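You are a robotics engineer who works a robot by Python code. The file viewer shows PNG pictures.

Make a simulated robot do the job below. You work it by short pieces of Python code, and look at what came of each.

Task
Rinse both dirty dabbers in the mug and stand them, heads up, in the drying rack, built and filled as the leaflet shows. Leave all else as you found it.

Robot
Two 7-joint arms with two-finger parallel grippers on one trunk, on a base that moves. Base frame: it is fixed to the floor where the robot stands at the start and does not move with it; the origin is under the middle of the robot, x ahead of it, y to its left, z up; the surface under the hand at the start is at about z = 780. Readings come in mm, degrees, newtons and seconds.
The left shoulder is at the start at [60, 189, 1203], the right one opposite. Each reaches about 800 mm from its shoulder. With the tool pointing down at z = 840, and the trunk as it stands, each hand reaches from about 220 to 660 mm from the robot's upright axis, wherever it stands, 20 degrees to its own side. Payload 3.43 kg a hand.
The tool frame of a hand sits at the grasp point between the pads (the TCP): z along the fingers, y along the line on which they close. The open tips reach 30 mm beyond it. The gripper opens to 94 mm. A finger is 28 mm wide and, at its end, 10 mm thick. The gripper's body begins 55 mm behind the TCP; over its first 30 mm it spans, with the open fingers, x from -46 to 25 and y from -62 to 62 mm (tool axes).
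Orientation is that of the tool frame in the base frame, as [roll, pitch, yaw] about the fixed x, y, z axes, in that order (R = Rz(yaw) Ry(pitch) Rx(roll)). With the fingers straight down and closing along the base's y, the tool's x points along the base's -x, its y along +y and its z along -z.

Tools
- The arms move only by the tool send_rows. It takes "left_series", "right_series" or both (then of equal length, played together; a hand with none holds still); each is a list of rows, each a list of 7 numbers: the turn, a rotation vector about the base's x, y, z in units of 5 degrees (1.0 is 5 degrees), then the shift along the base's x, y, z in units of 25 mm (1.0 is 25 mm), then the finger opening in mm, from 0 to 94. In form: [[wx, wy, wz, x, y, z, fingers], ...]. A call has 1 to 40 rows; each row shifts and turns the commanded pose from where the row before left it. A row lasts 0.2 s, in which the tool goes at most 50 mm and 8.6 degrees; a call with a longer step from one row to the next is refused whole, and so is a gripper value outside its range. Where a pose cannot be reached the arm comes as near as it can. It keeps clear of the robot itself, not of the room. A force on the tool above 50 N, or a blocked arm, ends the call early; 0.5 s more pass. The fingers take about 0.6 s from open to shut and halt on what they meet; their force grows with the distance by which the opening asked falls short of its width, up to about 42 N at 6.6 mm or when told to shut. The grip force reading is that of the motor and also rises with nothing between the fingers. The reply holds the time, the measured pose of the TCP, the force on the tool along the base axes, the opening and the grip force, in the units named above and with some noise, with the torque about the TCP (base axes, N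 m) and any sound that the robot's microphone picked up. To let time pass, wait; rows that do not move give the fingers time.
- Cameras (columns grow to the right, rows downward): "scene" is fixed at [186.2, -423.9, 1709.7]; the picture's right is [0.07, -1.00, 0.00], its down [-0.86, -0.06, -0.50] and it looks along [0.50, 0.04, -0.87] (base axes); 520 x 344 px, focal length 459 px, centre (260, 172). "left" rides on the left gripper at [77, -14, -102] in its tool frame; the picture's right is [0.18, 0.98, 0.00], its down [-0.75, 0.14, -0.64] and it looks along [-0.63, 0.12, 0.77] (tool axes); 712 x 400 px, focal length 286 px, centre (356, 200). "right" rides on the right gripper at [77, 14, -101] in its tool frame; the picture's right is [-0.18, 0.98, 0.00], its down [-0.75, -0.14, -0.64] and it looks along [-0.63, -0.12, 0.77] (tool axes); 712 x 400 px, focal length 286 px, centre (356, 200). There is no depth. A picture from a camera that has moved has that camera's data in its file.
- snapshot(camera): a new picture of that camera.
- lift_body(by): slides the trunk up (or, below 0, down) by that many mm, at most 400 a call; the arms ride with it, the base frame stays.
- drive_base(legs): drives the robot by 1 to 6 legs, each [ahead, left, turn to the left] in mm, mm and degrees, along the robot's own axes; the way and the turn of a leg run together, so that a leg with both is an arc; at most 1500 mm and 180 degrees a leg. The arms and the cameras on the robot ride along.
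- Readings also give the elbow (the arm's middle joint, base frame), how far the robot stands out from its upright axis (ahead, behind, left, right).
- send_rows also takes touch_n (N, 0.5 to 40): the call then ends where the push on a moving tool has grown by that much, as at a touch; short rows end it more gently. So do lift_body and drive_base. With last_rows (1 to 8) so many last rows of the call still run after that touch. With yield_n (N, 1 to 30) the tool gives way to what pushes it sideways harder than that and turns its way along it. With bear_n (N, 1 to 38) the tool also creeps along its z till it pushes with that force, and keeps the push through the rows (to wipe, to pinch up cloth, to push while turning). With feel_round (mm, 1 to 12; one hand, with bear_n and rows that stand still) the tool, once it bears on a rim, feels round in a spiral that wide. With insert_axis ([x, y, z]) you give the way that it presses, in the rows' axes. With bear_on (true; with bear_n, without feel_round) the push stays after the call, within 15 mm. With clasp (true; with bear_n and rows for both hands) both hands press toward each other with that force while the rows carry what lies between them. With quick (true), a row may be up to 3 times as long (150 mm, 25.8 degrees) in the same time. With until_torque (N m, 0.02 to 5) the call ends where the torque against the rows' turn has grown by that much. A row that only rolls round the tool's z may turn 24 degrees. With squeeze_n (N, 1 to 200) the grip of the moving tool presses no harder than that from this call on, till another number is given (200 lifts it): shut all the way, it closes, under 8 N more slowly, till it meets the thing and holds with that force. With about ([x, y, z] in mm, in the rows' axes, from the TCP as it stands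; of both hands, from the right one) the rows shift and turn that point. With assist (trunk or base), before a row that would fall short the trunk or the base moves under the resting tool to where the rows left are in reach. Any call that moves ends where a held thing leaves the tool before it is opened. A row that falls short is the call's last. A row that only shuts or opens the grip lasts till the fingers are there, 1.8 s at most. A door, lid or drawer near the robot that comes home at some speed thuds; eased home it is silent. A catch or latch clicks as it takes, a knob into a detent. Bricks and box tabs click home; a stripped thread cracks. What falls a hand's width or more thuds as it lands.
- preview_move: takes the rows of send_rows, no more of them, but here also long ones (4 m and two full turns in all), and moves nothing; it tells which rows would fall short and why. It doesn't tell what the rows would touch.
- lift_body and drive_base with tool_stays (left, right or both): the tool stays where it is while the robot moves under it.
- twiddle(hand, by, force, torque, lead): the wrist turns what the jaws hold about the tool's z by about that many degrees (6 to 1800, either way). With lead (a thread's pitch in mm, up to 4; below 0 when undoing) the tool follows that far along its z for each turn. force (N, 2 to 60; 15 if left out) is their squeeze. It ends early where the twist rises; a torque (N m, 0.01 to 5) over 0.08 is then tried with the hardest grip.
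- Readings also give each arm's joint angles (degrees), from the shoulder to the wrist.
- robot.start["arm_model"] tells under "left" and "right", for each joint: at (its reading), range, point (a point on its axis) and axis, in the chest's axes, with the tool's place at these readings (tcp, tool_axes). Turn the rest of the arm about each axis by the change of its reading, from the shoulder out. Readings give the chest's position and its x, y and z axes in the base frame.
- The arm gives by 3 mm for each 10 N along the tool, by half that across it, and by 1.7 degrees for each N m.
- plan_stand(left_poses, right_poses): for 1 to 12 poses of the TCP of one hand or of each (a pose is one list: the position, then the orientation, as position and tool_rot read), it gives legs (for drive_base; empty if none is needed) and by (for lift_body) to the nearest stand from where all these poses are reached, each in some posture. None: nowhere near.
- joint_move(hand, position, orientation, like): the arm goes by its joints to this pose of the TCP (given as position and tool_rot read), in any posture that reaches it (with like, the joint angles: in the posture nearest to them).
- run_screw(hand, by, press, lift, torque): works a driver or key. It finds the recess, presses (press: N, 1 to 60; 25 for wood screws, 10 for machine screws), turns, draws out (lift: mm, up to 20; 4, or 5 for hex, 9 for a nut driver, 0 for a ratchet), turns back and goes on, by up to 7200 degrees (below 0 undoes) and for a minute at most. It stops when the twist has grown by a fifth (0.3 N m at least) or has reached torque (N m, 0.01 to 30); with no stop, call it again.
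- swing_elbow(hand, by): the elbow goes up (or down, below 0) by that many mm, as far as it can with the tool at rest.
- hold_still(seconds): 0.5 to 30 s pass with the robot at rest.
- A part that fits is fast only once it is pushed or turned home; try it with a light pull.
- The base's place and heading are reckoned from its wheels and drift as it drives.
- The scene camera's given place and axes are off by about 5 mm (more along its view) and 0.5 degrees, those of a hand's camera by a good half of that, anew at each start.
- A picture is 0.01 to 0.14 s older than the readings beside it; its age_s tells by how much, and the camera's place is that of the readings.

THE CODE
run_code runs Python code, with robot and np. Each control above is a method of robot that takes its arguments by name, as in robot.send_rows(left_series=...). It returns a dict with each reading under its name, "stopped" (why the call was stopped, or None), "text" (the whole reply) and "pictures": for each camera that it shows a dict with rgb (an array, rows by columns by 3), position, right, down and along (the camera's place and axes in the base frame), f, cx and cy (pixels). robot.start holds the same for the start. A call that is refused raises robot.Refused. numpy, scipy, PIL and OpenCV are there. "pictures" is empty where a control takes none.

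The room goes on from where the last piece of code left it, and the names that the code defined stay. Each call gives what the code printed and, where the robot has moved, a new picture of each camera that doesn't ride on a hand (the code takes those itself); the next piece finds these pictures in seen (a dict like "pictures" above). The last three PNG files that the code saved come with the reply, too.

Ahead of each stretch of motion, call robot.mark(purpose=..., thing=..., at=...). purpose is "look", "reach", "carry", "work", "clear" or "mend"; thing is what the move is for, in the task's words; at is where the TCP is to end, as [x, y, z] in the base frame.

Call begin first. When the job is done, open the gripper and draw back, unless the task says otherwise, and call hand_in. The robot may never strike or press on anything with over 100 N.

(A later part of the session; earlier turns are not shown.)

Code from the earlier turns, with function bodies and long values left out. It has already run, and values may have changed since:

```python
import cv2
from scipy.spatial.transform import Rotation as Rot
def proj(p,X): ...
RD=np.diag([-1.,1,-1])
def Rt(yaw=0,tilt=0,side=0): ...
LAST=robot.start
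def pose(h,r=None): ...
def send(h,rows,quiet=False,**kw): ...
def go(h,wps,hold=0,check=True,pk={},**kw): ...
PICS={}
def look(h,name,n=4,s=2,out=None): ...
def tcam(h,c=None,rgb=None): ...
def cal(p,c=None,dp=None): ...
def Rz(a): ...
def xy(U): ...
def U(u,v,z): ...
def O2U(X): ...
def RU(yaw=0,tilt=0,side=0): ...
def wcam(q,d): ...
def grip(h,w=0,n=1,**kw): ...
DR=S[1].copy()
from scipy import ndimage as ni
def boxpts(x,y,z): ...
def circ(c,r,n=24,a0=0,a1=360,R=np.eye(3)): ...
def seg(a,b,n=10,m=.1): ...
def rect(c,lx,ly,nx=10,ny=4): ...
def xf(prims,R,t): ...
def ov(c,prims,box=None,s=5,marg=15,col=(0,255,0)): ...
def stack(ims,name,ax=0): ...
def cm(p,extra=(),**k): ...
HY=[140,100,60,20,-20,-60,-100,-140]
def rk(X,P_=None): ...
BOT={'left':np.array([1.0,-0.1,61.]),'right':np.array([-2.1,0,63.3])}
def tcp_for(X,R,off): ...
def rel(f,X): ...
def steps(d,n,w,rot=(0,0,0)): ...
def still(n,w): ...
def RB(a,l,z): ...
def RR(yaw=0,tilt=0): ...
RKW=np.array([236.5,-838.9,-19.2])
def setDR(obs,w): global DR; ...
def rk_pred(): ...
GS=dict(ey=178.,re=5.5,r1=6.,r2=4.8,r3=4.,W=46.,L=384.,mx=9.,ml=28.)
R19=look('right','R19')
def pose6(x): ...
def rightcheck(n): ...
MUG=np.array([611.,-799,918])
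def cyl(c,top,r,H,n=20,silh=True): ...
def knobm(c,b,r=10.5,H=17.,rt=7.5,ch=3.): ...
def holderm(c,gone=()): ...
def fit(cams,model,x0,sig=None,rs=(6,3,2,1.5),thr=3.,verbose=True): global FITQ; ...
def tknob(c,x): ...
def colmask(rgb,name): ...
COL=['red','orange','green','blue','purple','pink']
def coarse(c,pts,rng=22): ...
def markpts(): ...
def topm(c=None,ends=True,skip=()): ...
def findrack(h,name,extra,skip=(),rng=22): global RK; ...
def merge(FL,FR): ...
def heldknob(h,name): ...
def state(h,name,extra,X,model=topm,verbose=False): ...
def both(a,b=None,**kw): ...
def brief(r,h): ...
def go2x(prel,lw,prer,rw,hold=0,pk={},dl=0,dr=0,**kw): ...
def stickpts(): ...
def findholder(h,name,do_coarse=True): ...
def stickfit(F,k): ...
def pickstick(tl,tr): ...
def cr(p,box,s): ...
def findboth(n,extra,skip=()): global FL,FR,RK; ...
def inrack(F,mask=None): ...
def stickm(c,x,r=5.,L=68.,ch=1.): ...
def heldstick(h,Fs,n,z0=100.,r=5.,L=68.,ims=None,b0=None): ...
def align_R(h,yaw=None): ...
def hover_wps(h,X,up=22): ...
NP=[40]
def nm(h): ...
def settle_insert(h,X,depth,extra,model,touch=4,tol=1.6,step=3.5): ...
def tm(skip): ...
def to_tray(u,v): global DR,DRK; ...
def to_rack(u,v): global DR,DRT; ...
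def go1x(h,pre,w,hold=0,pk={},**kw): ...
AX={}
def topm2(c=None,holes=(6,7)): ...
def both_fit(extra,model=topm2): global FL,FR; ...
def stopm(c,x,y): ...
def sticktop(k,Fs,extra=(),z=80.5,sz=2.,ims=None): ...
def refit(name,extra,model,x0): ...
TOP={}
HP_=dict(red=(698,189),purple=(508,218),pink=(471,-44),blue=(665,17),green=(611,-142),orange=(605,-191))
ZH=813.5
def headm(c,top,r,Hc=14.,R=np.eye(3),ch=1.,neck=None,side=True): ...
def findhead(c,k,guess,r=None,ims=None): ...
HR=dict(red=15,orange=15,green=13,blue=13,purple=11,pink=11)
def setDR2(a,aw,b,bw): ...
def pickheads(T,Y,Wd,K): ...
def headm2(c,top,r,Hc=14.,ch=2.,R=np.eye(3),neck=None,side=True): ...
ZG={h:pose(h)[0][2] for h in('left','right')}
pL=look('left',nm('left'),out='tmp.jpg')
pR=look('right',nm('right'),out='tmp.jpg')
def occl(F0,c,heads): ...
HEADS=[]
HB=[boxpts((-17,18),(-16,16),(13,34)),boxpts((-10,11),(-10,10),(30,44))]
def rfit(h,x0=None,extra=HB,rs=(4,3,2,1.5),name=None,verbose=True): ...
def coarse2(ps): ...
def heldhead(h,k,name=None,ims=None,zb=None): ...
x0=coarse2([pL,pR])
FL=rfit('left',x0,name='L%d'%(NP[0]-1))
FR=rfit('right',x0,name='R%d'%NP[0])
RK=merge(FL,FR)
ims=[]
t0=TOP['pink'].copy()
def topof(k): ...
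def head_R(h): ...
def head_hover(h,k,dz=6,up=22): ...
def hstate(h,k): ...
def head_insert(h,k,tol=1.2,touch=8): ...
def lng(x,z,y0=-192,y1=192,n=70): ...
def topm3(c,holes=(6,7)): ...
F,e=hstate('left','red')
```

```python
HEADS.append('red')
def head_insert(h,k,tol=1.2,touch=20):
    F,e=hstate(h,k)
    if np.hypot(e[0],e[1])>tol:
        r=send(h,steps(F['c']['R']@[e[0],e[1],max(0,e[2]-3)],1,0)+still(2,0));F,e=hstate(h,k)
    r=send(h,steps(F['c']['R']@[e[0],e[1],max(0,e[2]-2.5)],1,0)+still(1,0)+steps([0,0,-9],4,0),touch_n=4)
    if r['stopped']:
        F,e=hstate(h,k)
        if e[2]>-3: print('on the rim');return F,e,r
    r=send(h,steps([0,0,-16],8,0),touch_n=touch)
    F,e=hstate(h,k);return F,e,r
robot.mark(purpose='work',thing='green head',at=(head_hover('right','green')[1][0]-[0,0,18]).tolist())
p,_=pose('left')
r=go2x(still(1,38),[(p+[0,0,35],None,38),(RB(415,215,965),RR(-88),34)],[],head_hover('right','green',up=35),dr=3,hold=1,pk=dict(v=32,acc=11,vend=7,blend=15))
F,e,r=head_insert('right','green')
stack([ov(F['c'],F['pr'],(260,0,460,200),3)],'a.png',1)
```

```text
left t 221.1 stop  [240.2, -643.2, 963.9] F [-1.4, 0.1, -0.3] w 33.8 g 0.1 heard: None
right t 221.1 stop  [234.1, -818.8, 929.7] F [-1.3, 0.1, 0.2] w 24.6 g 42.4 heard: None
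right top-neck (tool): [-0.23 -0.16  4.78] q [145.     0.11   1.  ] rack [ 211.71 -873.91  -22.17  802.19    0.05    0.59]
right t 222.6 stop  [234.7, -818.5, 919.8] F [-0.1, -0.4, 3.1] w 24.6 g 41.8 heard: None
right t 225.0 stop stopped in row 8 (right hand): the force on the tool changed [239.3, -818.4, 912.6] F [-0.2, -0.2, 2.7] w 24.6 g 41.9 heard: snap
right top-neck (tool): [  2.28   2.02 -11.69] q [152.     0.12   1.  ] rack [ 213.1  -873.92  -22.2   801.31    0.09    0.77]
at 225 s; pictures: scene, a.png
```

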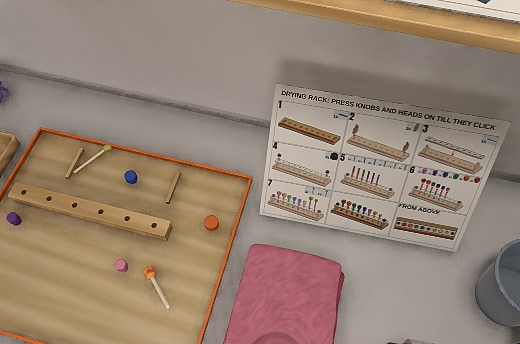

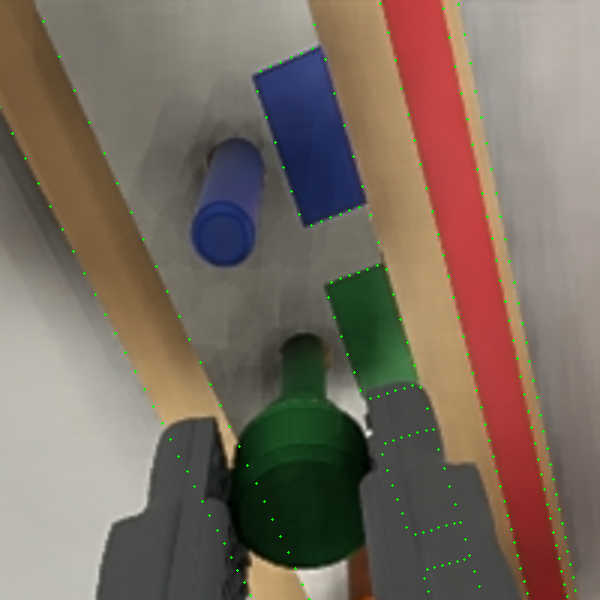

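```python
t0=TOP['blue'].copy();print(sticktop('blue',[F],sz=.01),t0)
HEADS.append('green')
robot.mark(purpose='clear',thing='green head',at=RB(470,-200,955).tolist())
p,_=pose('right');r=go1x('right',still(1,36),[(p+[0,0,42],None,36),(RB(470,-200,958),RR(72),42)],pk=dict(acc=12,blend=12))
robot.mark(purpose='reach',thing='purple and orange heads',at=U(508,218,831).tolist())
r=to_tray(110,10)
def headtrip(K,Y,Wd,z=895):
    r=go2x([],[(U(*HP_[K['left']],z),RU(Y['left']),Wd['left']+4)],[],[(U(*HP_[K['right']],z),RU(Y['right']),Wd['right']+4)],hold=1,pk=dict(v=35,acc=12,vend=9))
    T={};ims=[]
    for h in K:
        c=cm(look(h,nm(h),out='tmp.jpg'));T[h]=findhead2(c,K[h],U(*HP_[K[h]],ZH),ims)
    stack(ims,'b.png',1);return T
ZH=814.5
def findhead2(c,k,guess,ims):
    r0=HR[k]
    P_=np.array([guess+[rr*r0*np.cos(a),rr*r0*np.sin(a),0] for a in np.arange(0,6.28,.5) for rr in(.5,.9)]+[guess+[.85*r0*np.cos(a),.85*r0*np.sin(a),-12] for a in np.arange(0,6.28,.5)])
    s,d=coarse(c,[(k,P_)],20);g=guess+[d[0],d[1],0]
    m=lambda x,c:headm2(c,[x[0],x[1],ZH],x[2],16.5,1.8)
    x=fit([c],m,[g[0],g[1],r0],sig=[3,3,1.],rs=(4,3,2,1.5),thr=2);ims.append(ov(c,m(x,c),s=4,marg=30))
    return np.array([x[0],x[1],ZH])
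K={'left':'purple','right':'orange'};Y={'left':-88,'right':72};Wd={'left':32,'right':40}
T=headtrip(K,Y,Wd);setDR2(T['left'],HP_[K['left']],T['right'],HP_[K['right']]);print(DR)
```

```text
fit [-1.15 -1.09 80.5  -0.01 -0.34] n 38 med 0.28 inl 0.68
[-1.15 18.91 80.5 ] [-0.94 -0.9  80.5   0.17 -0.16]
right t 228.5 stop  [196.1, -1057.8, 959.1] F [-0.7, 0.2, 0.1] w 41.4 g 0.1 heard: None
drive None t 232.6 [113.75   5.67   0.  ] -0.32213782151519155 {} w 33.8 41.4
left t 235.1 stop  [561.2, 77.9, 896.5] F [0.1, 0.8, -0.7] w 36.0 g 0.2 heard: None
right t 235.1 stop  [559.3, -342.2, 895.4] F [0.1, -1.0, 0.1] w 43.9 g 0.1 heard: None
fit [570.41  67.34  11.91] n 35 med 0.33 inl 0.6
fit [ 564.29 -354.64   15.5 ] n 37 med 0.44 inl 0.59
[ 24.49 -20.47  -3.51]
at 235 s; pictures: scene, b.png
```

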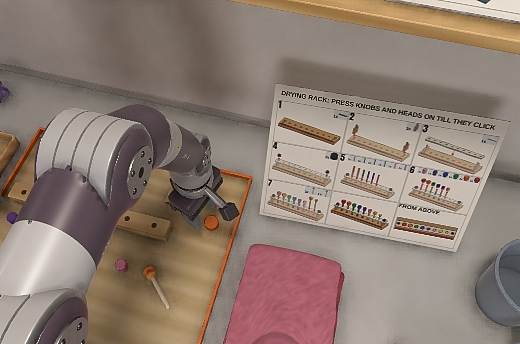

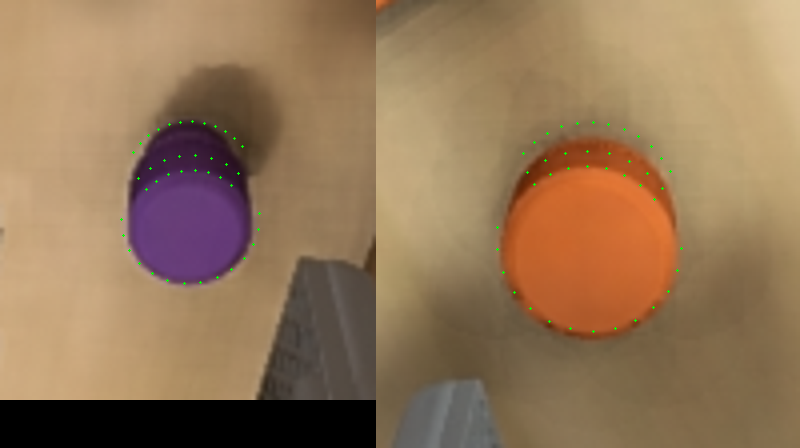

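```python
def lastpic(h): return h[0].upper()+str(max(int(n[1:]) for n in PICS if n[0]==h[0].upper() and n[1:].isdigit()))
def fararc(c,top,r,ch=1.8):
    d=c['position']-top;a=np.degrees(np.arctan2(d[1],d[0]));return [circ(top-[0,0,ch*.7],r-.2,30,a+75,a+285)]
def findhead2(c,k,guess,ims,do=True):
    r0=HR[k]
    if do:
        P_=np.array([guess+[rr*r0*np.cos(a),rr*r0*np.sin(a),0] for a in np.arange(0,6.28,.5) for rr in(.5,.9)]+[guess+[.85*r0*np.cos(a),.85*r0*np.sin(a),-12] for a in np.arange(0,6.28,.5)])
        s,d=coarse(c,[(k,P_)],22);guess=guess+[d[0],d[1],0]
    m=lambda x,c:fararc(c,np.array([x[0],x[1],ZH]),x[2])
    x=fit([c],m,[guess[0],guess[1],r0],sig=[3,3,.3],rs=(5,3,2,1.5),thr=3);ims.append(ov(c,m(x,c),s=4,marg=25))
    return np.array([x[0],x[1],ZH])
ims=[]
for h in K: T[h]=findhead2(cm(PICS[lastpic(h)]),K[h],T[h],ims,False)
def pickheads(T,Y,Wd,K):
    a={h:np.r_[T[h][:2],831.] for h in T}
    wp=lambda h:[(a[h]+[0,0,35],RU(Y[h]),Wd[h]),(a[h],None,Wd[h])] if h in T else None
    r=go2x([],wp('left'),[],wp('right'),hold=1,pk=dict(v=22,acc=9,vend=5,blend=12));ims=[];E={}
    for h in T:
        c=cm(look(h,nm(h),out='tmp.jpg'));m=lambda x,c:headm2(c,x,HR[K[h]],16.5,1.8)
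        x=fit([c],m,T[h],sig=[2,2,.7],rs=(3,2,1.5),thr=2);E[h]=c['R'].T@(x-c['tcp']);print(h,E[h]);ims.append(ov(c,m(x,c),(290,90,420,220),3))
    stack(ims,'a.png',1);return E
robot.mark(purpose='reach',thing='purple and orange heads',at=[*T['left'][:2],831])
E=pickheads(T,Y,Wd,K)
```

```text
fit [570.39  66.28  11.04] n 30 med 0.06 inl 1.0
fit [ 564.88 -354.17   15.01] n 30 med 0.2 inl 0.9
left t 236.7 stop  [570.7, 65.6, 830.6] F [-1.4, 0.3, -0.5] w 31.5 g 0.2 heard: None
right t 236.7 stop  [564.8, -353.5, 831.8] F [-0.5, 0.8, 0.2] w 41.0 g 0.0 heard: None
fit [571.03  65.64 814.06] n 41 med 0.28 inl 0.98
left [-0.21 -0.39 16.16]
fit [ 564.82 -353.02  814.88] n 41 med 0.19 inl 0.85
right [-0.55  0.13 16.07]
at 237 s; pictures: scene, a.png
```

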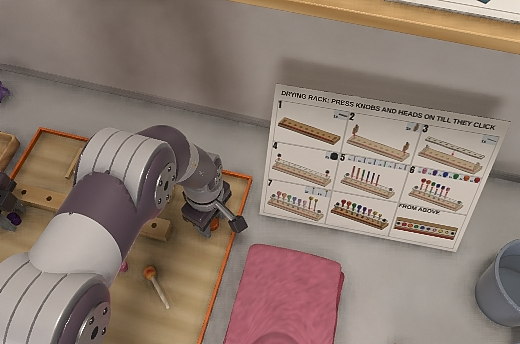

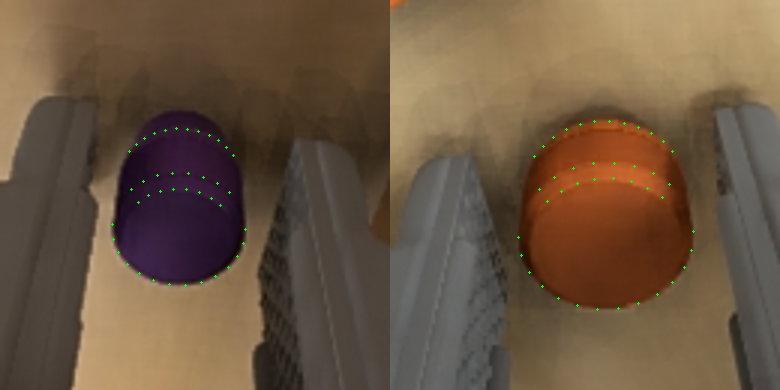

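```python
r=both(still(1,0));ZG={h:788+26.5+E[h][2] for h in E}
robot.mark(purpose='carry',thing='purple and orange heads',at=RB(438,-20,985).tolist())
pl,_=pose('left');pr_,_=pose('right')
r=go2x([],[(pl+[0,0,60],None,0),(RB(438,-20,985),RR(-88),0)],[],[(pr_+[0,0,45],None,0),(RB(425,-235,985),RR(72),0)],pk=dict(acc=12,blend=20))
r=to_rack(-55,-780)
def arrive(K):
    global RK,FL,FR
    pL=look('left',nm('left'),out='tmp.jpg');pR=look('right',nm('right'),out='tmp.jpg')
    x0=coarse2([pL,pR]);FL=rfit('left',x0,name=lastpic('left'));FR=rfit('right',FL['x'],name=lastpic('right'));ims=[]
    for h in K: heldhead(h,K[h],ims=ims)
    stack(ims+[ov(FL['c'],FL['pr'],(260,0,460,200),3),ov(FR['c'],FR['pr'],(260,0,460,200),3)],'a.png',1)
arrive(K)
```

```text
left t 237.3 stop  [570.2, 65.9, 831.0] F [0.08, 0.15, -0.03] w 20.6 g 42.0 heard: None
right t 237.3 stop  [564.6, -353.7, 831.9] F [-0.33, -0.13, -0.37] w 28.6 g 42.3 heard: None
left t 240.4 stop  [549.2, -158.4, 984.2] F [-0.1, 0.3, -0.5] w 20.6 g 42.0 heard: None
right t 240.4 stop  [485.2, -366.2, 983.4] F [0.4, -0.1, 0.4] w 28.6 g 41.7 heard: None
drive None t 244.8 [ -64.32 -776.92    0.  ] -0.5368956022698619 {} w 20.6 28.6
coarse 60 -11.0 -3.0
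fit [ 201.52 -876.98  -22.81  801.61   -0.      0.73] n 180 med 0.12 inl 1.0
fit [ 201.68 -876.77  -22.94  801.49   -0.09    0.14] n 106 med 0.12 inl 0.91
fit [-1.01  0.31 16.87  0.37] n 41 med 0.15 inl 1.0
left neck bottom [-0.84  0.31 43.36]
fit [-1.05  0.15 16.35  0.46] n 42 med 0.23 inl 0.98
right neck bottom [-0.84  0.15 42.85]
at 245 s; pictures: scene, a.png
```

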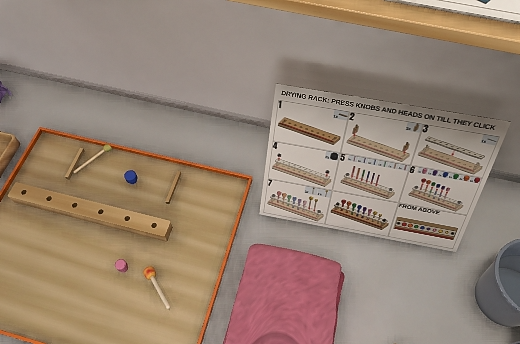

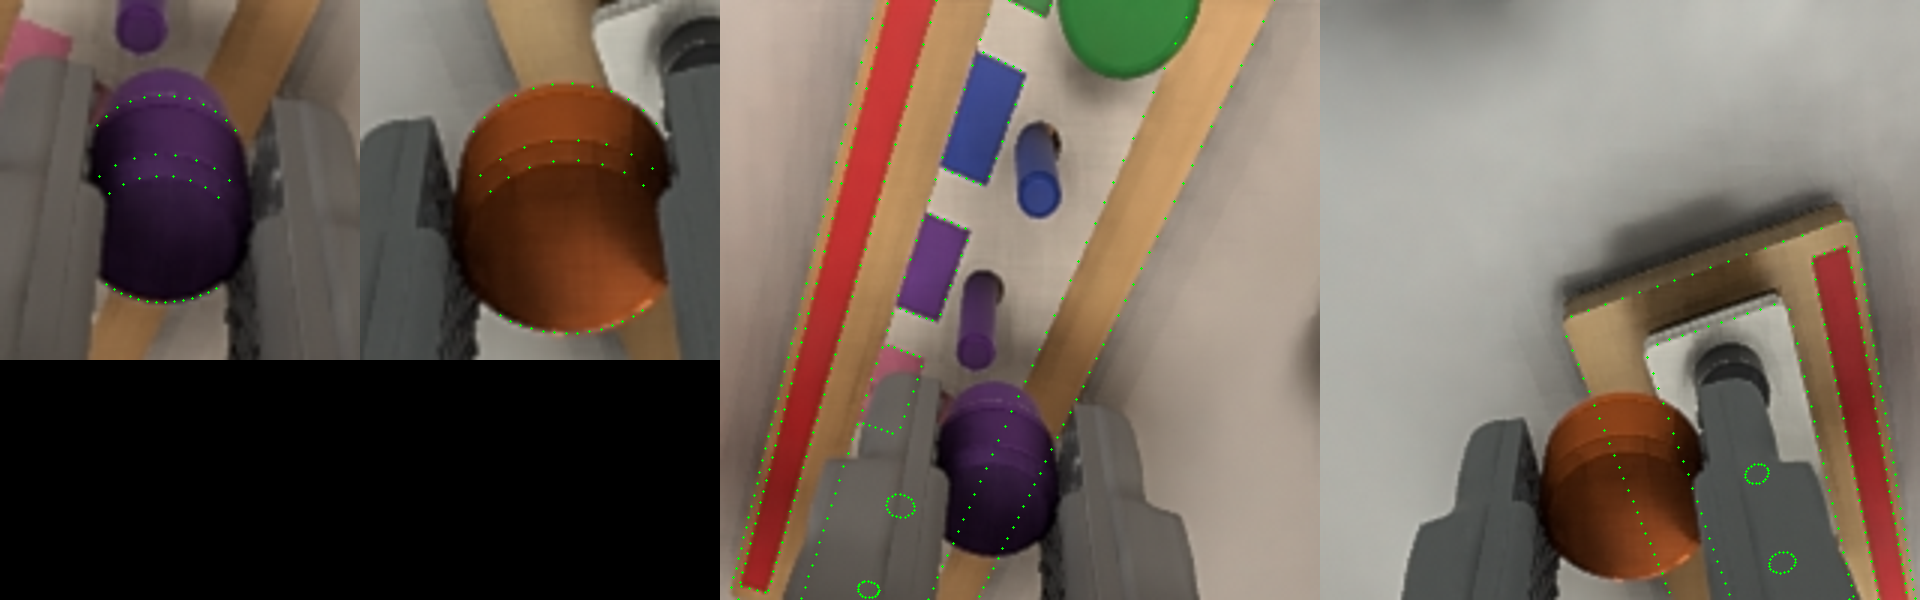

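```python
RK=FL['x'][:4].copy();setDR(RK,RKW)
t0=TOP['blue'].copy();print(sticktop('blue',[FL],sz=.01),t0,sticktop('purple',[FL],sz=.01))
robot.mark(purpose='work',thing='purple head',at=(head_hover('left','purple')[1][0]-[0,0,18]).tolist())
r=go('left',head_hover('left','purple'),hold=1,pk=dict(v=22,acc=9,vend=6))
F,e,r=head_insert('left','purple')
assert r.get('heard') and e[2]<-9
HEADS.append('purple')
robot.mark(purpose='carry',thing='orange head',at=(head_hover('right','orange')[1][0]-[0,0,18]).tolist())
p,_=pose('left')
r=go2x(still(1,32),[(p+[0,0,42],None,32),(rk([0,160,175]),None,34),(RB(480,310,965),RR(-88),38)],[],[head_hover('right','orange',dz=6,up=52)[0]],dr=4,hold=1,pk=dict(v=40,acc=12,vend=9,blend=15))
FR=rfit('right');t0=TOP['orange'].copy();ims=[];print(sticktop('orange',[FR],sz=.01,ims=ims),t0);heldhead('right','orange',ims=ims)
stack(ims+[ov(FR['c'],FR['pr'],(260,0,460,200),3)],'a.png',1)
```

```text
fit [-0.95 -0.94 80.5  -0.76 -0.69] n 42 med 0.24 inl 0.67
fit [-2.54  1.04 80.5  -0.54 -0.35] n 23 med 0.25 inl 0.74
[-0.95 19.06 80.5 ] [-1.15 -1.09 80.5  -0.01 -0.34] [ -2.54 -18.96  80.5 ]
left t 247.0 stop  [190.2, -895.5, 931.0] F [0.1, 0.7, 0.2] w 20.6 g 42.1 heard: None
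left top-neck (tool): [1.64 1.03 5.63] q [164.     0.14   1.  ] rack [ 201.08 -877.29  -22.81  802.09   -0.04    0.75]
left t 247.7 stop  [192.9, -892.5, 929.7] F [0.49, 0.29, -0.11] w 20.6 g 41.7 heard: None
left top-neck (tool): [-0.1   0.33  3.36] q [161.     0.14   1.  ] rack [ 202.37 -876.73  -22.85  802.33   -0.03    0.71]
left t 249.4 stop stopped in row 6 (left hand): the force on the tool changed  [192.0, -893.8, 925.0] F [0.5, 0.3, 0.6] w 20.6 g 41.8 heard: None
left top-neck (tool): [ 0.9  -0.05 -0.58] q [163.     0.12   1.  ] rack [ 200.7  -877.22  -22.89  802.19   -0.      0.69]
on the rim
Traceback (most recent call last):
  File "code85", line 7, in <module>
    assert r.get('heard') and e[2]<-9
           ^^^^^^^^^^^^^^^^^^^^^^^^^^
AssertionError
at 249 s; pictures: scene
```

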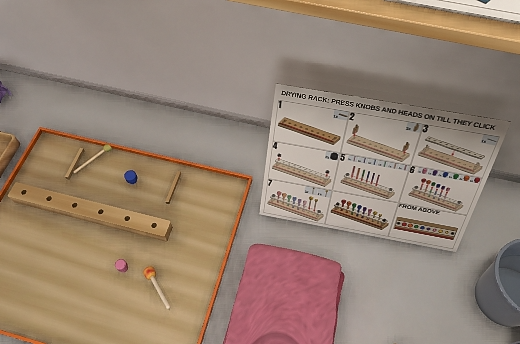

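```python
F0=dict(FL);F0['c']=dict(FL['c']);F0['c']['mask']=None;ims=[]
print(sticktop('purple',[F0],sz=.01,ims=ims))
print(rel(F,topof('purple'))-BOT['left'])
c=inrack(F);top=topof('purple')
ims.append(ov(c,stopm(c,TOP['purple'],-20)+[circ(c['tcp']+c['R']@BOT['left'],8,16)],(325,95,385,160),9))
stack(ims,'a.png',1)
```

```text
fit [-1.35 -0.33 80.5  -0.8  -0.47] n 42 med 0.45 inl 0.52
[ -1.35 -20.33  80.5 ]
[-0.68  0.85 -0.56]
at 249 s; pictures: a.png
```

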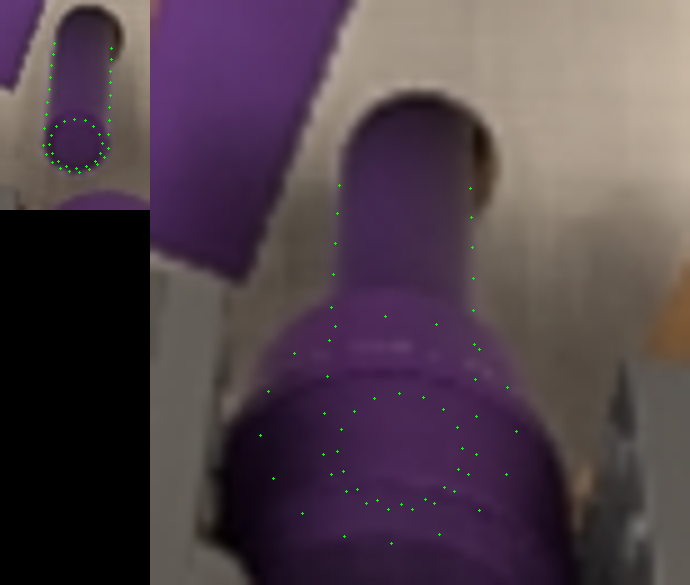

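```python
robot.mark(purpose='mend',thing='purple head',at=(pose('left')[0]-[0,0,11]).tolist())
r=send('left',steps(F['c']['R']@[-.68,.85,-2.2],1,0)+still(2,0))
F,e,r=head_insert('left','purple',tol=1.0)
```

```text
left t 250.0 stop  [193.6, -893.8, 926.9] F [0.11, -0.09, 0.04] w 20.6 g 42.4 heard: None
left top-neck (tool): [-0.99  0.36  0.57] q [163.     0.16   1.  ] rack [ 201.69 -877.24  -22.76  801.95   -0.03    0.73]
left t 250.7 stop  [192.4, -895.0, 925.8] F [0.16, 0.44, 0.54] w 20.6 g 41.7 heard: None
left top-neck (tool): [0.07 0.43 0.68] q [166.     0.14   1.  ] rack [ 201.4  -878.08  -22.81  801.12   -0.01    0.66]
left t 252.7 stop stopped in row 6 (left hand): the force on the tool changed  [193.5, -896.5, 920.3] F [0.3, -0.2, -0.3] w 20.6 g 42.5 heard: None
left top-neck (tool): [ 0.72 -0.55 -5.78] q [166.     0.12   1.  ] rack [ 201.65 -877.63  -22.86  801.97   -0.01    0.71]
left t 255.1 stop stopped in row 8 (left hand): the force on the tool changed  [194.2, -895.7, 914.6] F [0.4, 0.2, 2.1] w 20.6 g 42.5 heard: snap
left top-neck (tool): [  1.13  -2.25 -11.98] q [165.     0.13   1.  ] rack [ 201.22 -877.09  -22.74  802.48    0.04    0.71]
at 255 s; pictures: scene
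```

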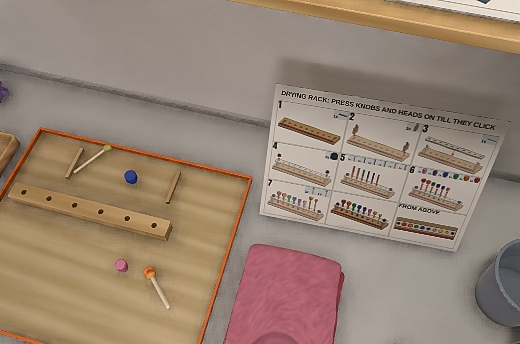

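```python
HEADS.append('purple')
robot.mark(purpose='carry',thing='orange head',at=(head_hover('right','orange')[1][0]-[0,0,18]).tolist())
p,_=pose('left')
r=go2x(still(1,32),[(p+[0,0,45],None,32),(rk([0,160,175]),None,34),(RB(480,320,970),RR(-88),38)],[],[head_hover('right','orange',dz=6,up=58)[0]],dr=4,hold=1,pk=dict(v=40,acc=12,vend=9,blend=15))
def nomask(F): F0=dict(F);F0['c']=dict(F['c']);F0['c']['mask']=None;return F0
FR=rfit('right');t0=TOP['orange'].copy();ims=[];print(sticktop('orange',[nomask(FR)],sz=.01,ims=ims),t0);heldhead('right','orange',ims=ims)
stack(ims+[ov(FR['c'],FR['pr'],(260,0,460,200),3)],'a.png',1)
```

```text
left t 259.5 stop  [317.8, -571.1, 969.2] F [-0.2, 0.1, 0.9] w 38.3 g 0.1 heard: None
right t 259.5 stop  [238.3, -784.1, 988.8] F [-0.6, -0.4, 0.2] w 28.7 g 42.2 heard: None
fit [ 200.87 -877.33  -22.88  801.35   -0.04    0.48] n 151 med 0.09 inl 1.0
fit [-0.17  0.98 80.5  -0.82  0.52] n 41 med 0.24 inl 0.73
[ -0.17 100.98  80.5 ] [-1.53  1.22 80.5  -1.38  0.75]
fit [-1.1   0.07 16.56  0.66] n 42 med 0.19 inl 0.86
right neck bottom [-0.79  0.07 43.06]
at 260 s; pictures: scene, a.png
```

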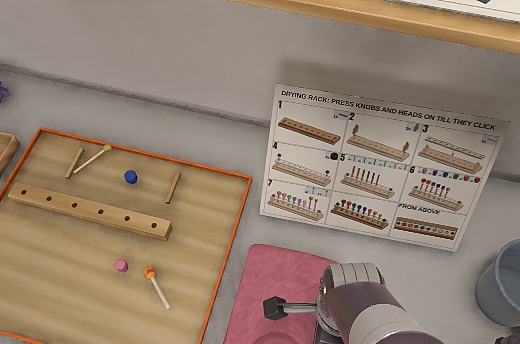

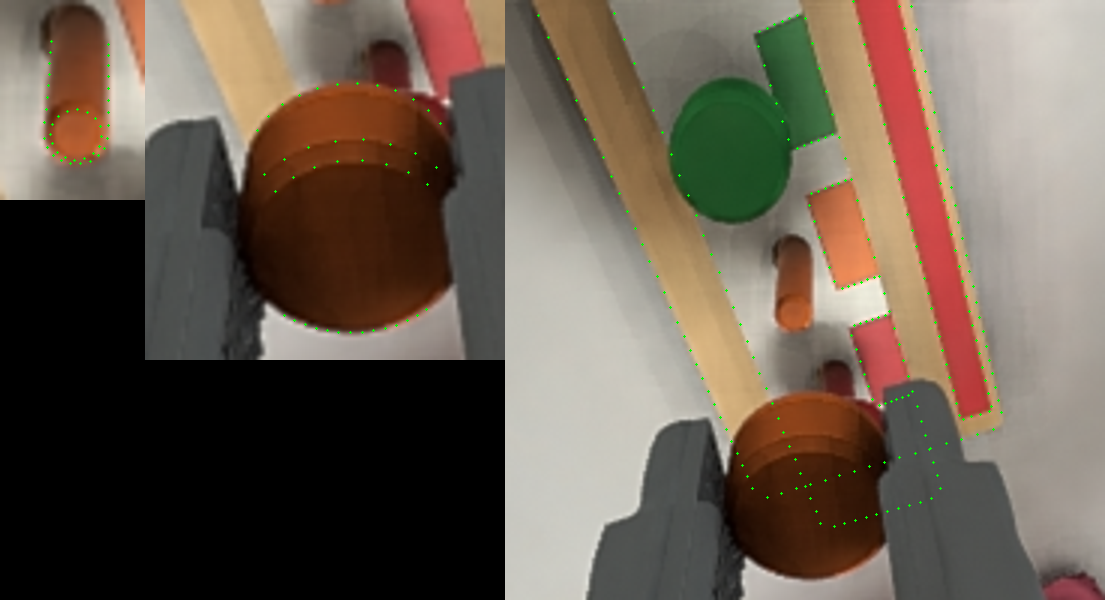

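```python
RK=FR['x'][:4].copy()
robot.mark(purpose='work',thing='orange head',at=(head_hover('right','orange')[1][0]-[0,0,18]).tolist())
R=head_R('right');t=tcp_for(FR['R']@(topof('orange')+[0,0,6])+FR['t'],R,BOT['right'])
r=go('right',[(t+[0,0,22],R,0),(t,R,0)],hold=1,pk=dict(v=22,acc=9,vend=6))
F,e,r=head_insert('right','orange')
```

```text
right t 260.9 stop  [240.3, -785.5, 931.0] F [0.1, -0.9, 0.2] w 28.7 g 42.6 heard: None
right top-neck (tool): [-0.33 -0.22  5.88] q [116.     0.09   0.98] rack [ 200.76 -877.38  -22.83  801.66   -0.03    0.5 ]
right t 262.5 stop  [240.7, -784.6, 920.3] F [-0.1, 0.8, 3.3] w 28.7 g 42.0 heard: None
right t 264.5 stop  [242.3, -784.7, 912.5] F [0.9, 1.0, 22.0] w 28.7 g 42.5 heard: snap
right top-neck (tool): [  1.35   1.55 -11.68] q [112.     0.09   0.99] rack [ 200.82 -876.2   -22.78  801.18   -0.04    0.54]
at 265 s; pictures: scene
```

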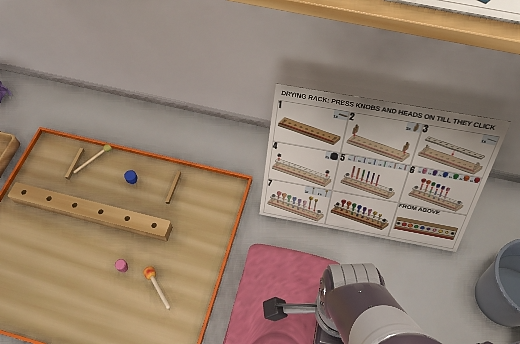

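```python
HEADS.append('orange');setDR(F['x'],RKW)
robot.mark(purpose='clear',thing='orange head',at=RB(360,36,958).tolist())
r=send('right',steps([0,0,7],1,0)+still(1,39))
p,_=pose('right');r=go1x('right',[],[(p+[0,0,42],None,39),(RB(362,36,958),RR(72),36)],pk=dict(acc=12,blend=12))
robot.mark(purpose='reach',thing='pink head',at=U(471,-44,831).tolist())
r=to_tray(115,-80)
r=go('right',[(U(471,-44,895),RU(72),36)],hold=1,pk=dict(v=35,acc=12,vend=9))
pL=look('left',nm('left'),out='tmp.jpg');pR=look('right',nm('right'),out='tmp.jpg');ims=[]
tp=findhead2(cm(pR),'pink',U(471,-44,ZH),ims);print(O2U(tp))
stack([cr(pL,(0,0,712,280),2),cr(pR,(0,0,712,280),2)],'a.png')
```

```text
right t 265.6 stop  [240.7, -784.8, 908.9] F [0.3, 0.5, -0.5] w 38.3 g 0.1 heard: None
right t 267.5 stop  [134.3, -817.5, 959.1] F [-0.1, -0.3, -0.7] w 36.6 g 0.0 heard: None
drive None t 271.5 [115.6 -75.    0. ] -0.026380416413879004 {} w 38.3 36.6
right t 272.8 stop  [470.4, -178.9, 894.5] F [-1.0, 0.2, -0.3] w 36.6 g 0.0 heard: None
fit [ 461.86 -184.45   11.11] n 30 med 0.1 inl 0.97
[464.21 -51.89 814.5 ]
at 273 s; pictures: scene, a.png
```

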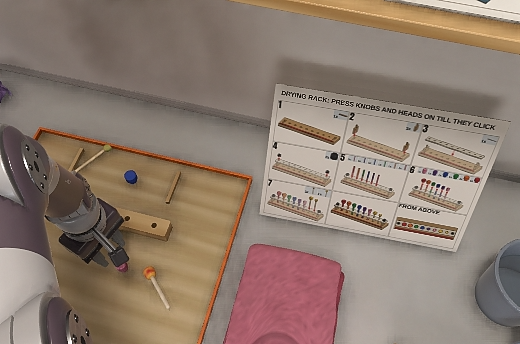

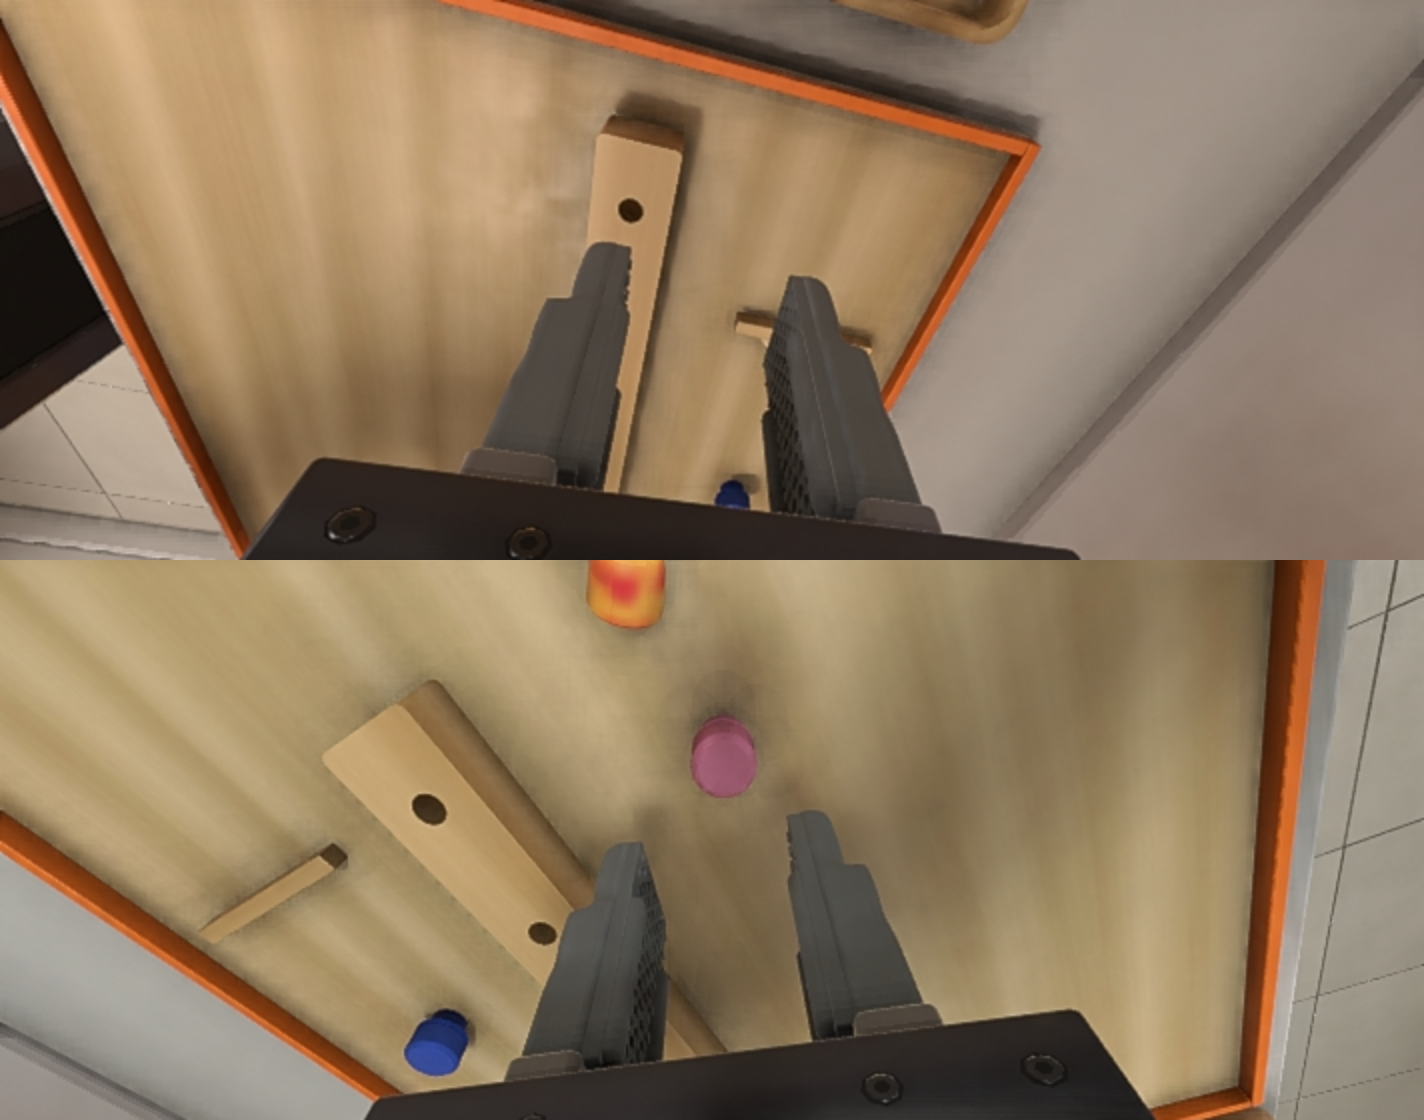

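```python
DR[:2]+=(tp-U(471,-44,ZH))[:2]
E=pickheads({'right':tp},{'right':72},{'right':32},{'right':'pink'})
assert np.hypot(*E['right'][:2])<3
r=grip('right',0);ZG['right']=788+26.5+E['right'][2]
robot.mark(purpose='reach',thing='blue head',at=U(665,17,831).tolist())
p,_=pose('right')
r=go2x([],[(U(650,100,950),None,40),(U(665,17,895),RU(-88),40)],[],[(p+[0,0,60],None,0),(RB(425,-120,985),RR(72),0)],dl=3,hold=1,pk=dict(v=38,acc=12,vend=9,blend=25))
pL=look('left',nm('left'),out='tmp.jpg');ims=[]
tb=findhead2(cm(pL),'blue',U(665,17,ZH),ims);print(O2U(tb));stack(ims,'b.png')
```

```text
left t 274.4 stop  [655.3, 68.4, 969.4] F [0.5, -0.3, 0.3] w 38.3 g 0.1 heard: None
right t 274.4 stop  [462.8, -183.7, 830.7] F [0.0, 0.1, 0.6] w 32.7 g 0.1 heard: None
fit [ 461.61 -184.61  814.66] n 41 med 0.23 inl 0.78
right [ 1.27 -0.45 16.33]
right t 275.0 stop  [461.4, -182.9, 831.3] F [0.4, -0.35, -0.06] w 20.7 g 41.8 heard: None
left t 278.8 stop  [666.2, -171.8, 894.0] F [-0.2, 0.1, 1.0] w 39.8 g 0.0 heard: None
right t 278.8 stop  [500.4, -342.5, 985.2] F [0.2, -1.1, -0.2] w 20.7 g 41.8 heard: None
fit [ 665.   -174.1    13.07] n 30 med 0.05 inl 1.0
[665.42  15.78 814.5 ]
at 279 s; pictures: scene, a.png, b.png
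```

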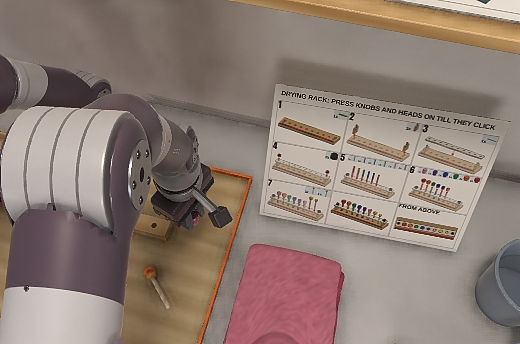

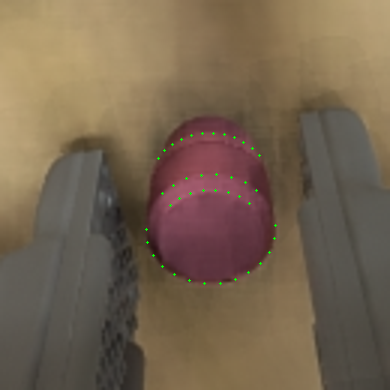

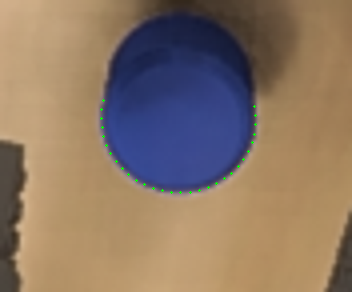

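```python
E=pickheads({'left':tb},{'left':-88},{'left':36},{'left':'blue'})
assert np.hypot(*E['left'][:2])<3
r=grip('left',0);ZG['left']=788+26.5+E['left'][2]
robot.mark(purpose='carry',thing='pink and blue heads',at=RB(450,97,985).tolist())
p,_=pose('left')
r=go('left',[(p+[0,0,50],None,0),(RB(452,97,985),RR(-88),0)],pk=dict(acc=12,blend=20))
r=to_rack(-49,-719)
K={'left':'blue','right':'pink'};arrive(K)
```

```text
left t 280.4 stop  [664.6, -173.6, 831.9] F [-0.2, 0.5, -0.6] w 36.8 g 0.0 heard: None
right t 280.4 stop  [500.3, -342.7, 985.3] F [-0.5, 0.6, 0.1] w 20.7 g 41.9 heard: None
fit [ 665.16 -174.82  814.13] n 39 med 0.23 inl 0.92
left [-0.72  1.18 17.24]
left t 281.0 stop  [664.6, -174.0, 831.9] F [0.35, 0.0, -0.17] w 24.4 g 42.4 heard: None
left t 283.0 stop  [579.1, -138.9, 983.6] F [-1.0, -0.8, 0.4] w 24.5 g 42.4 heard: None
drive None t 287.1 [ -49.84 -719.43    0.  ] -0.555566666167632 {} w 24.5 20.7
coarse 62 -10.0 -4.0
fit [ 193.77 -878.04  -23.24  802.11   -0.01    0.43] n 144 med 0.11 inl 0.93
fit [ 193.07 -876.34  -23.34  802.51   -0.01    0.9 ] n 197 med 0.13 inl 1.0
fit [-1.13  0.27 17.19  0.71] n 42 med 0.19 inl 0.83
left neck bottom [-0.8   0.27 43.69]
fit [ 0.96 -0.06 16.89  0.66] n 36 med 0.2 inl 0.75
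right neck bottom [ 1.27 -0.06 43.38]
at 287 s; pictures: scene, a.png
```

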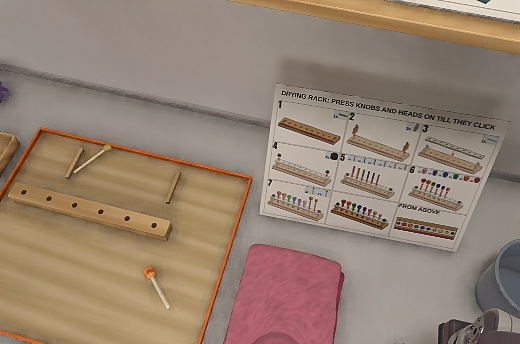

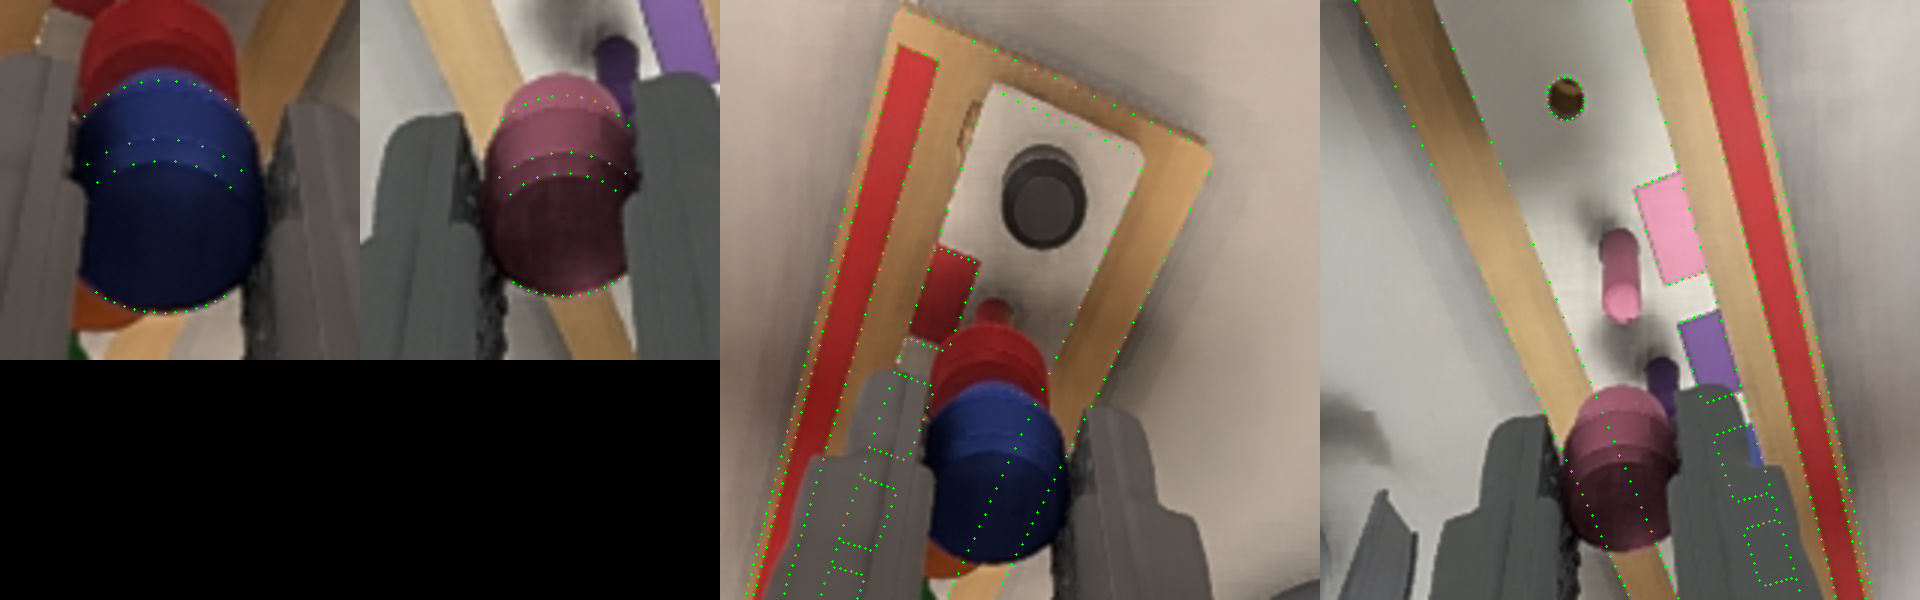

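```python
RK=FR['x'][:4].copy();setDR(RK,RKW)
t0=TOP['pink'].copy();print(sticktop('pink',[nomask(FR)],sz=.01),t0)
def set_head(h,k,F):
    R=head_R(h);t=tcp_for(F['R']@(topof(k)+[0,0,6])+F['t'],R,BOT[h])
    robot.mark(purpose='work',thing=k+' head',at=(t-[0,0,18]).tolist())
    go(h,[(t+[0,0,22],R,0),(t,R,0)],hold=1,pk=dict(v=22,acc=9,vend=6))
    F,e,r=head_insert(h,k)
    assert r.get('heard') and e[2]<-9
    HEADS.append(k);return F,e,r
def easeoff(h,w):
    f=LAST[h+'_wrist_force'][2]
    return (steps([0,0,f/2.6],1,0) if f>5 else [])+still(1,w)
F,e,r=set_head('right','pink',FR)
robot.mark(purpose='carry',thing='blue head',at=(head_hover('left','blue')[1][0]-[0,0,18]).tolist())
p,_=pose('right')
r=go2x([],[head_hover('left','blue',dz=6,up=58)[0]],easeoff('right',32),[(p+[0,0,50],None,32),(RB(400,-250,965),RR(40),30)],dl=4,hold=1,pk=dict(v=40,acc=12,vend=9,blend=15))
FL=rfit('left');t0=TOP['blue'].copy();ims=[];print(sticktop('blue',[nomask(FL)],sz=.01,ims=ims),t0);heldhead('left','blue',ims=ims)
stack(ims+[ov(FL['c'],FL['pr'],(260,0,460,200),3)],'a.png',1)
```

```text
fit [-1.58 -1.66 80.5  -0.67 -0.52] n 42 med 0.43 inl 0.67
[ -1.58 -61.66  80.5 ] [-1.25 -0.78 80.5  -0.7  -0.38]
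right t 288.5 stop  [170.9, -930.9, 934.0] F [0.2, -1.3, 0.1] w 20.7 g 42.1 heard: None
right top-neck (tool): [1.88 0.37 7.74] q [163.     0.13   0.97] rack [ 193.97 -876.77  -23.31  802.24    0.06    0.87]
right t 289.2 stop  [169.6, -933.8, 928.5] F [0.22, -0.57, -0.54] w 20.7 g 42.1 heard: None
right top-neck (tool): [-0.31 -0.47  3.07] q [161.     0.15   0.98] rack [ 193.83 -877.42  -23.32  802.07    0.01    0.81]
right t 291.3 stop stopped in row 6 (right hand): the force on the tool changed [169.5, -931.7, 921.8] F [0.0, 0.3, -0.4] w 20.7 g 42.0 heard: None
right top-neck (tool): [ 0.11  0.2  -4.75] q [158.     0.13   0.98] rack [ 193.45 -876.43  -23.33  802.2     0.03    0.51]
right t 293.6 stop stopped in row 8 (right hand): the force on the tool changed [171.9, -932.4, 915.3] F [0.5, -0.6, 1.6] w 20.7 g 41.7 heard: snap
right top-neck (tool): [  1.35   1.99 -10.9 ] q [160.     0.12   0.98] rack [ 193.17 -876.62  -23.37  802.5     0.06    0.68]
left t 296.6 stop  [201.2, -857.6, 991.8] F [0.1, 0.1, 0.5] w 24.5 g 42.2 heard: None
right t 296.6 stop  [113.1, -1054.0, 963.4] F [0.5, -0.4, 0.5] w 30.6 g 0.1 heard: None
fit [ 194.66 -877.94  -23.15  802.14   -0.09    0.45] n 150 med 0.12 inl 1.0
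fit [-1.02 -0.91 80.5  -0.81 -0.75] n 41 med 0.18 inl 0.68
[-1.02 19.09 80.5 ] [-0.95 -0.94 80.5  -0.76 -0.69]
fit [-1.28  0.28 17.44  0.42] n 41 med 0.18 inl 0.83
left neck bottom [-1.08  0.28 43.94]
at 297 s; pictures: scene, a.png
```

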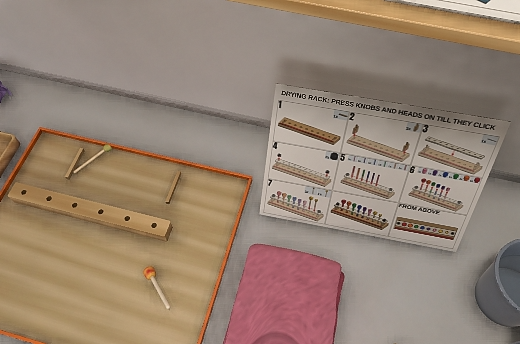

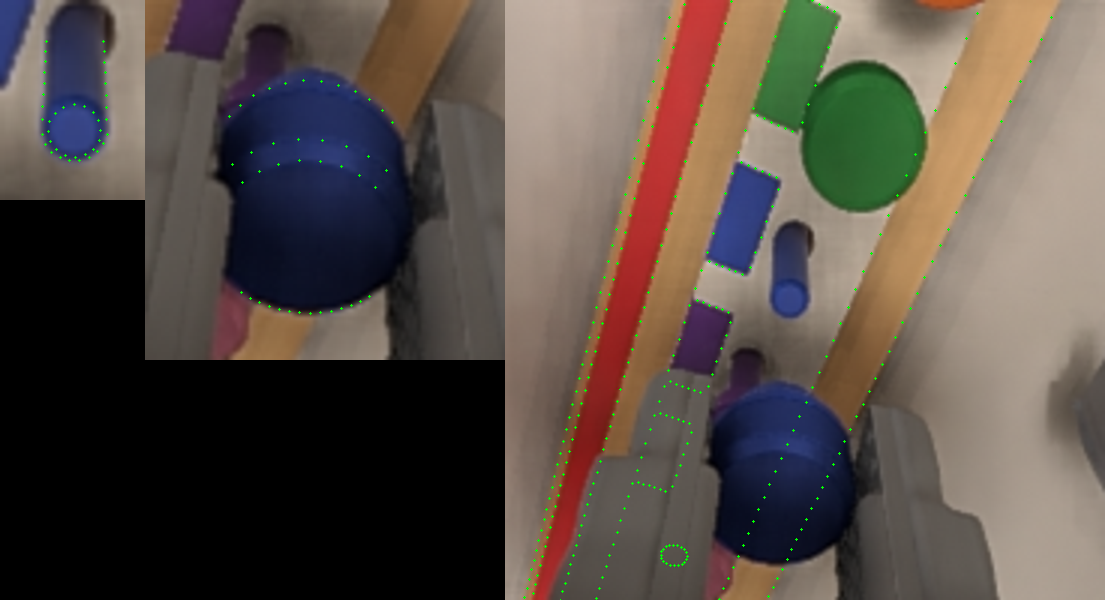

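```python
RK=FL['x'][:4].copy()
F,e,r=set_head('left','blue',FL);setDR(F['x'],RKW)
pR=look('right',nm('right'),out='a.png')
# mug from the picture R19 (taken with that stand's drift)
DRs=DR.copy();DR=np.array([1.09,-11.76,-0.62]);c19=wcam(cal(R19),DR);DR=DRs
M0=xy(MUG);
stack([ov(c19,[circ(M0,76,60),circ(M0,70,60)]+[circ([M0[0],M0[1],z],r_,60) for z,r_ in((860,63),)],(0,70,260,300),5)],'b.png')
```

```text
left t 298.0 stop  [199.9, -859.5, 930.9] F [-0.7, -0.3, 0.5] w 24.5 g 42.2 heard: None
left top-neck (tool): [1.5  1.04 5.02] q [130.     0.11   1.  ] rack [ 193.26 -876.98  -23.19  801.57   -0.07    0.51]
left t 298.7 stop  [200.6, -858.1, 929.6] F [0.03, 0.15, 0.08] w 24.5 g 41.8 heard: None
left top-neck (tool): [-0.67  0.16  3.36] q [128.     0.09   0.99] rack [ 193.4  -877.06  -23.21  801.73   -0.07    0.45]
left t 300.4 stop  [201.7, -858.2, 920.2] F [-0.7, 0.2, 3.8] w 24.5 g 41.8 heard: None
left t 302.9 stop stopped in row 8 (left hand): the force on the tool changed  [204.8, -860.6, 914.1] F [1.4, -0.3, 3.9] w 24.5 g 42.0 heard: snap
left top-neck (tool): [  1.54  -3.02 -12.02] q [133.     0.13   0.98] rack [ 194.15 -877.73  -23.24  801.5    -0.04    0.78]
at 303 s; pictures: scene, a.png, b.png
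```

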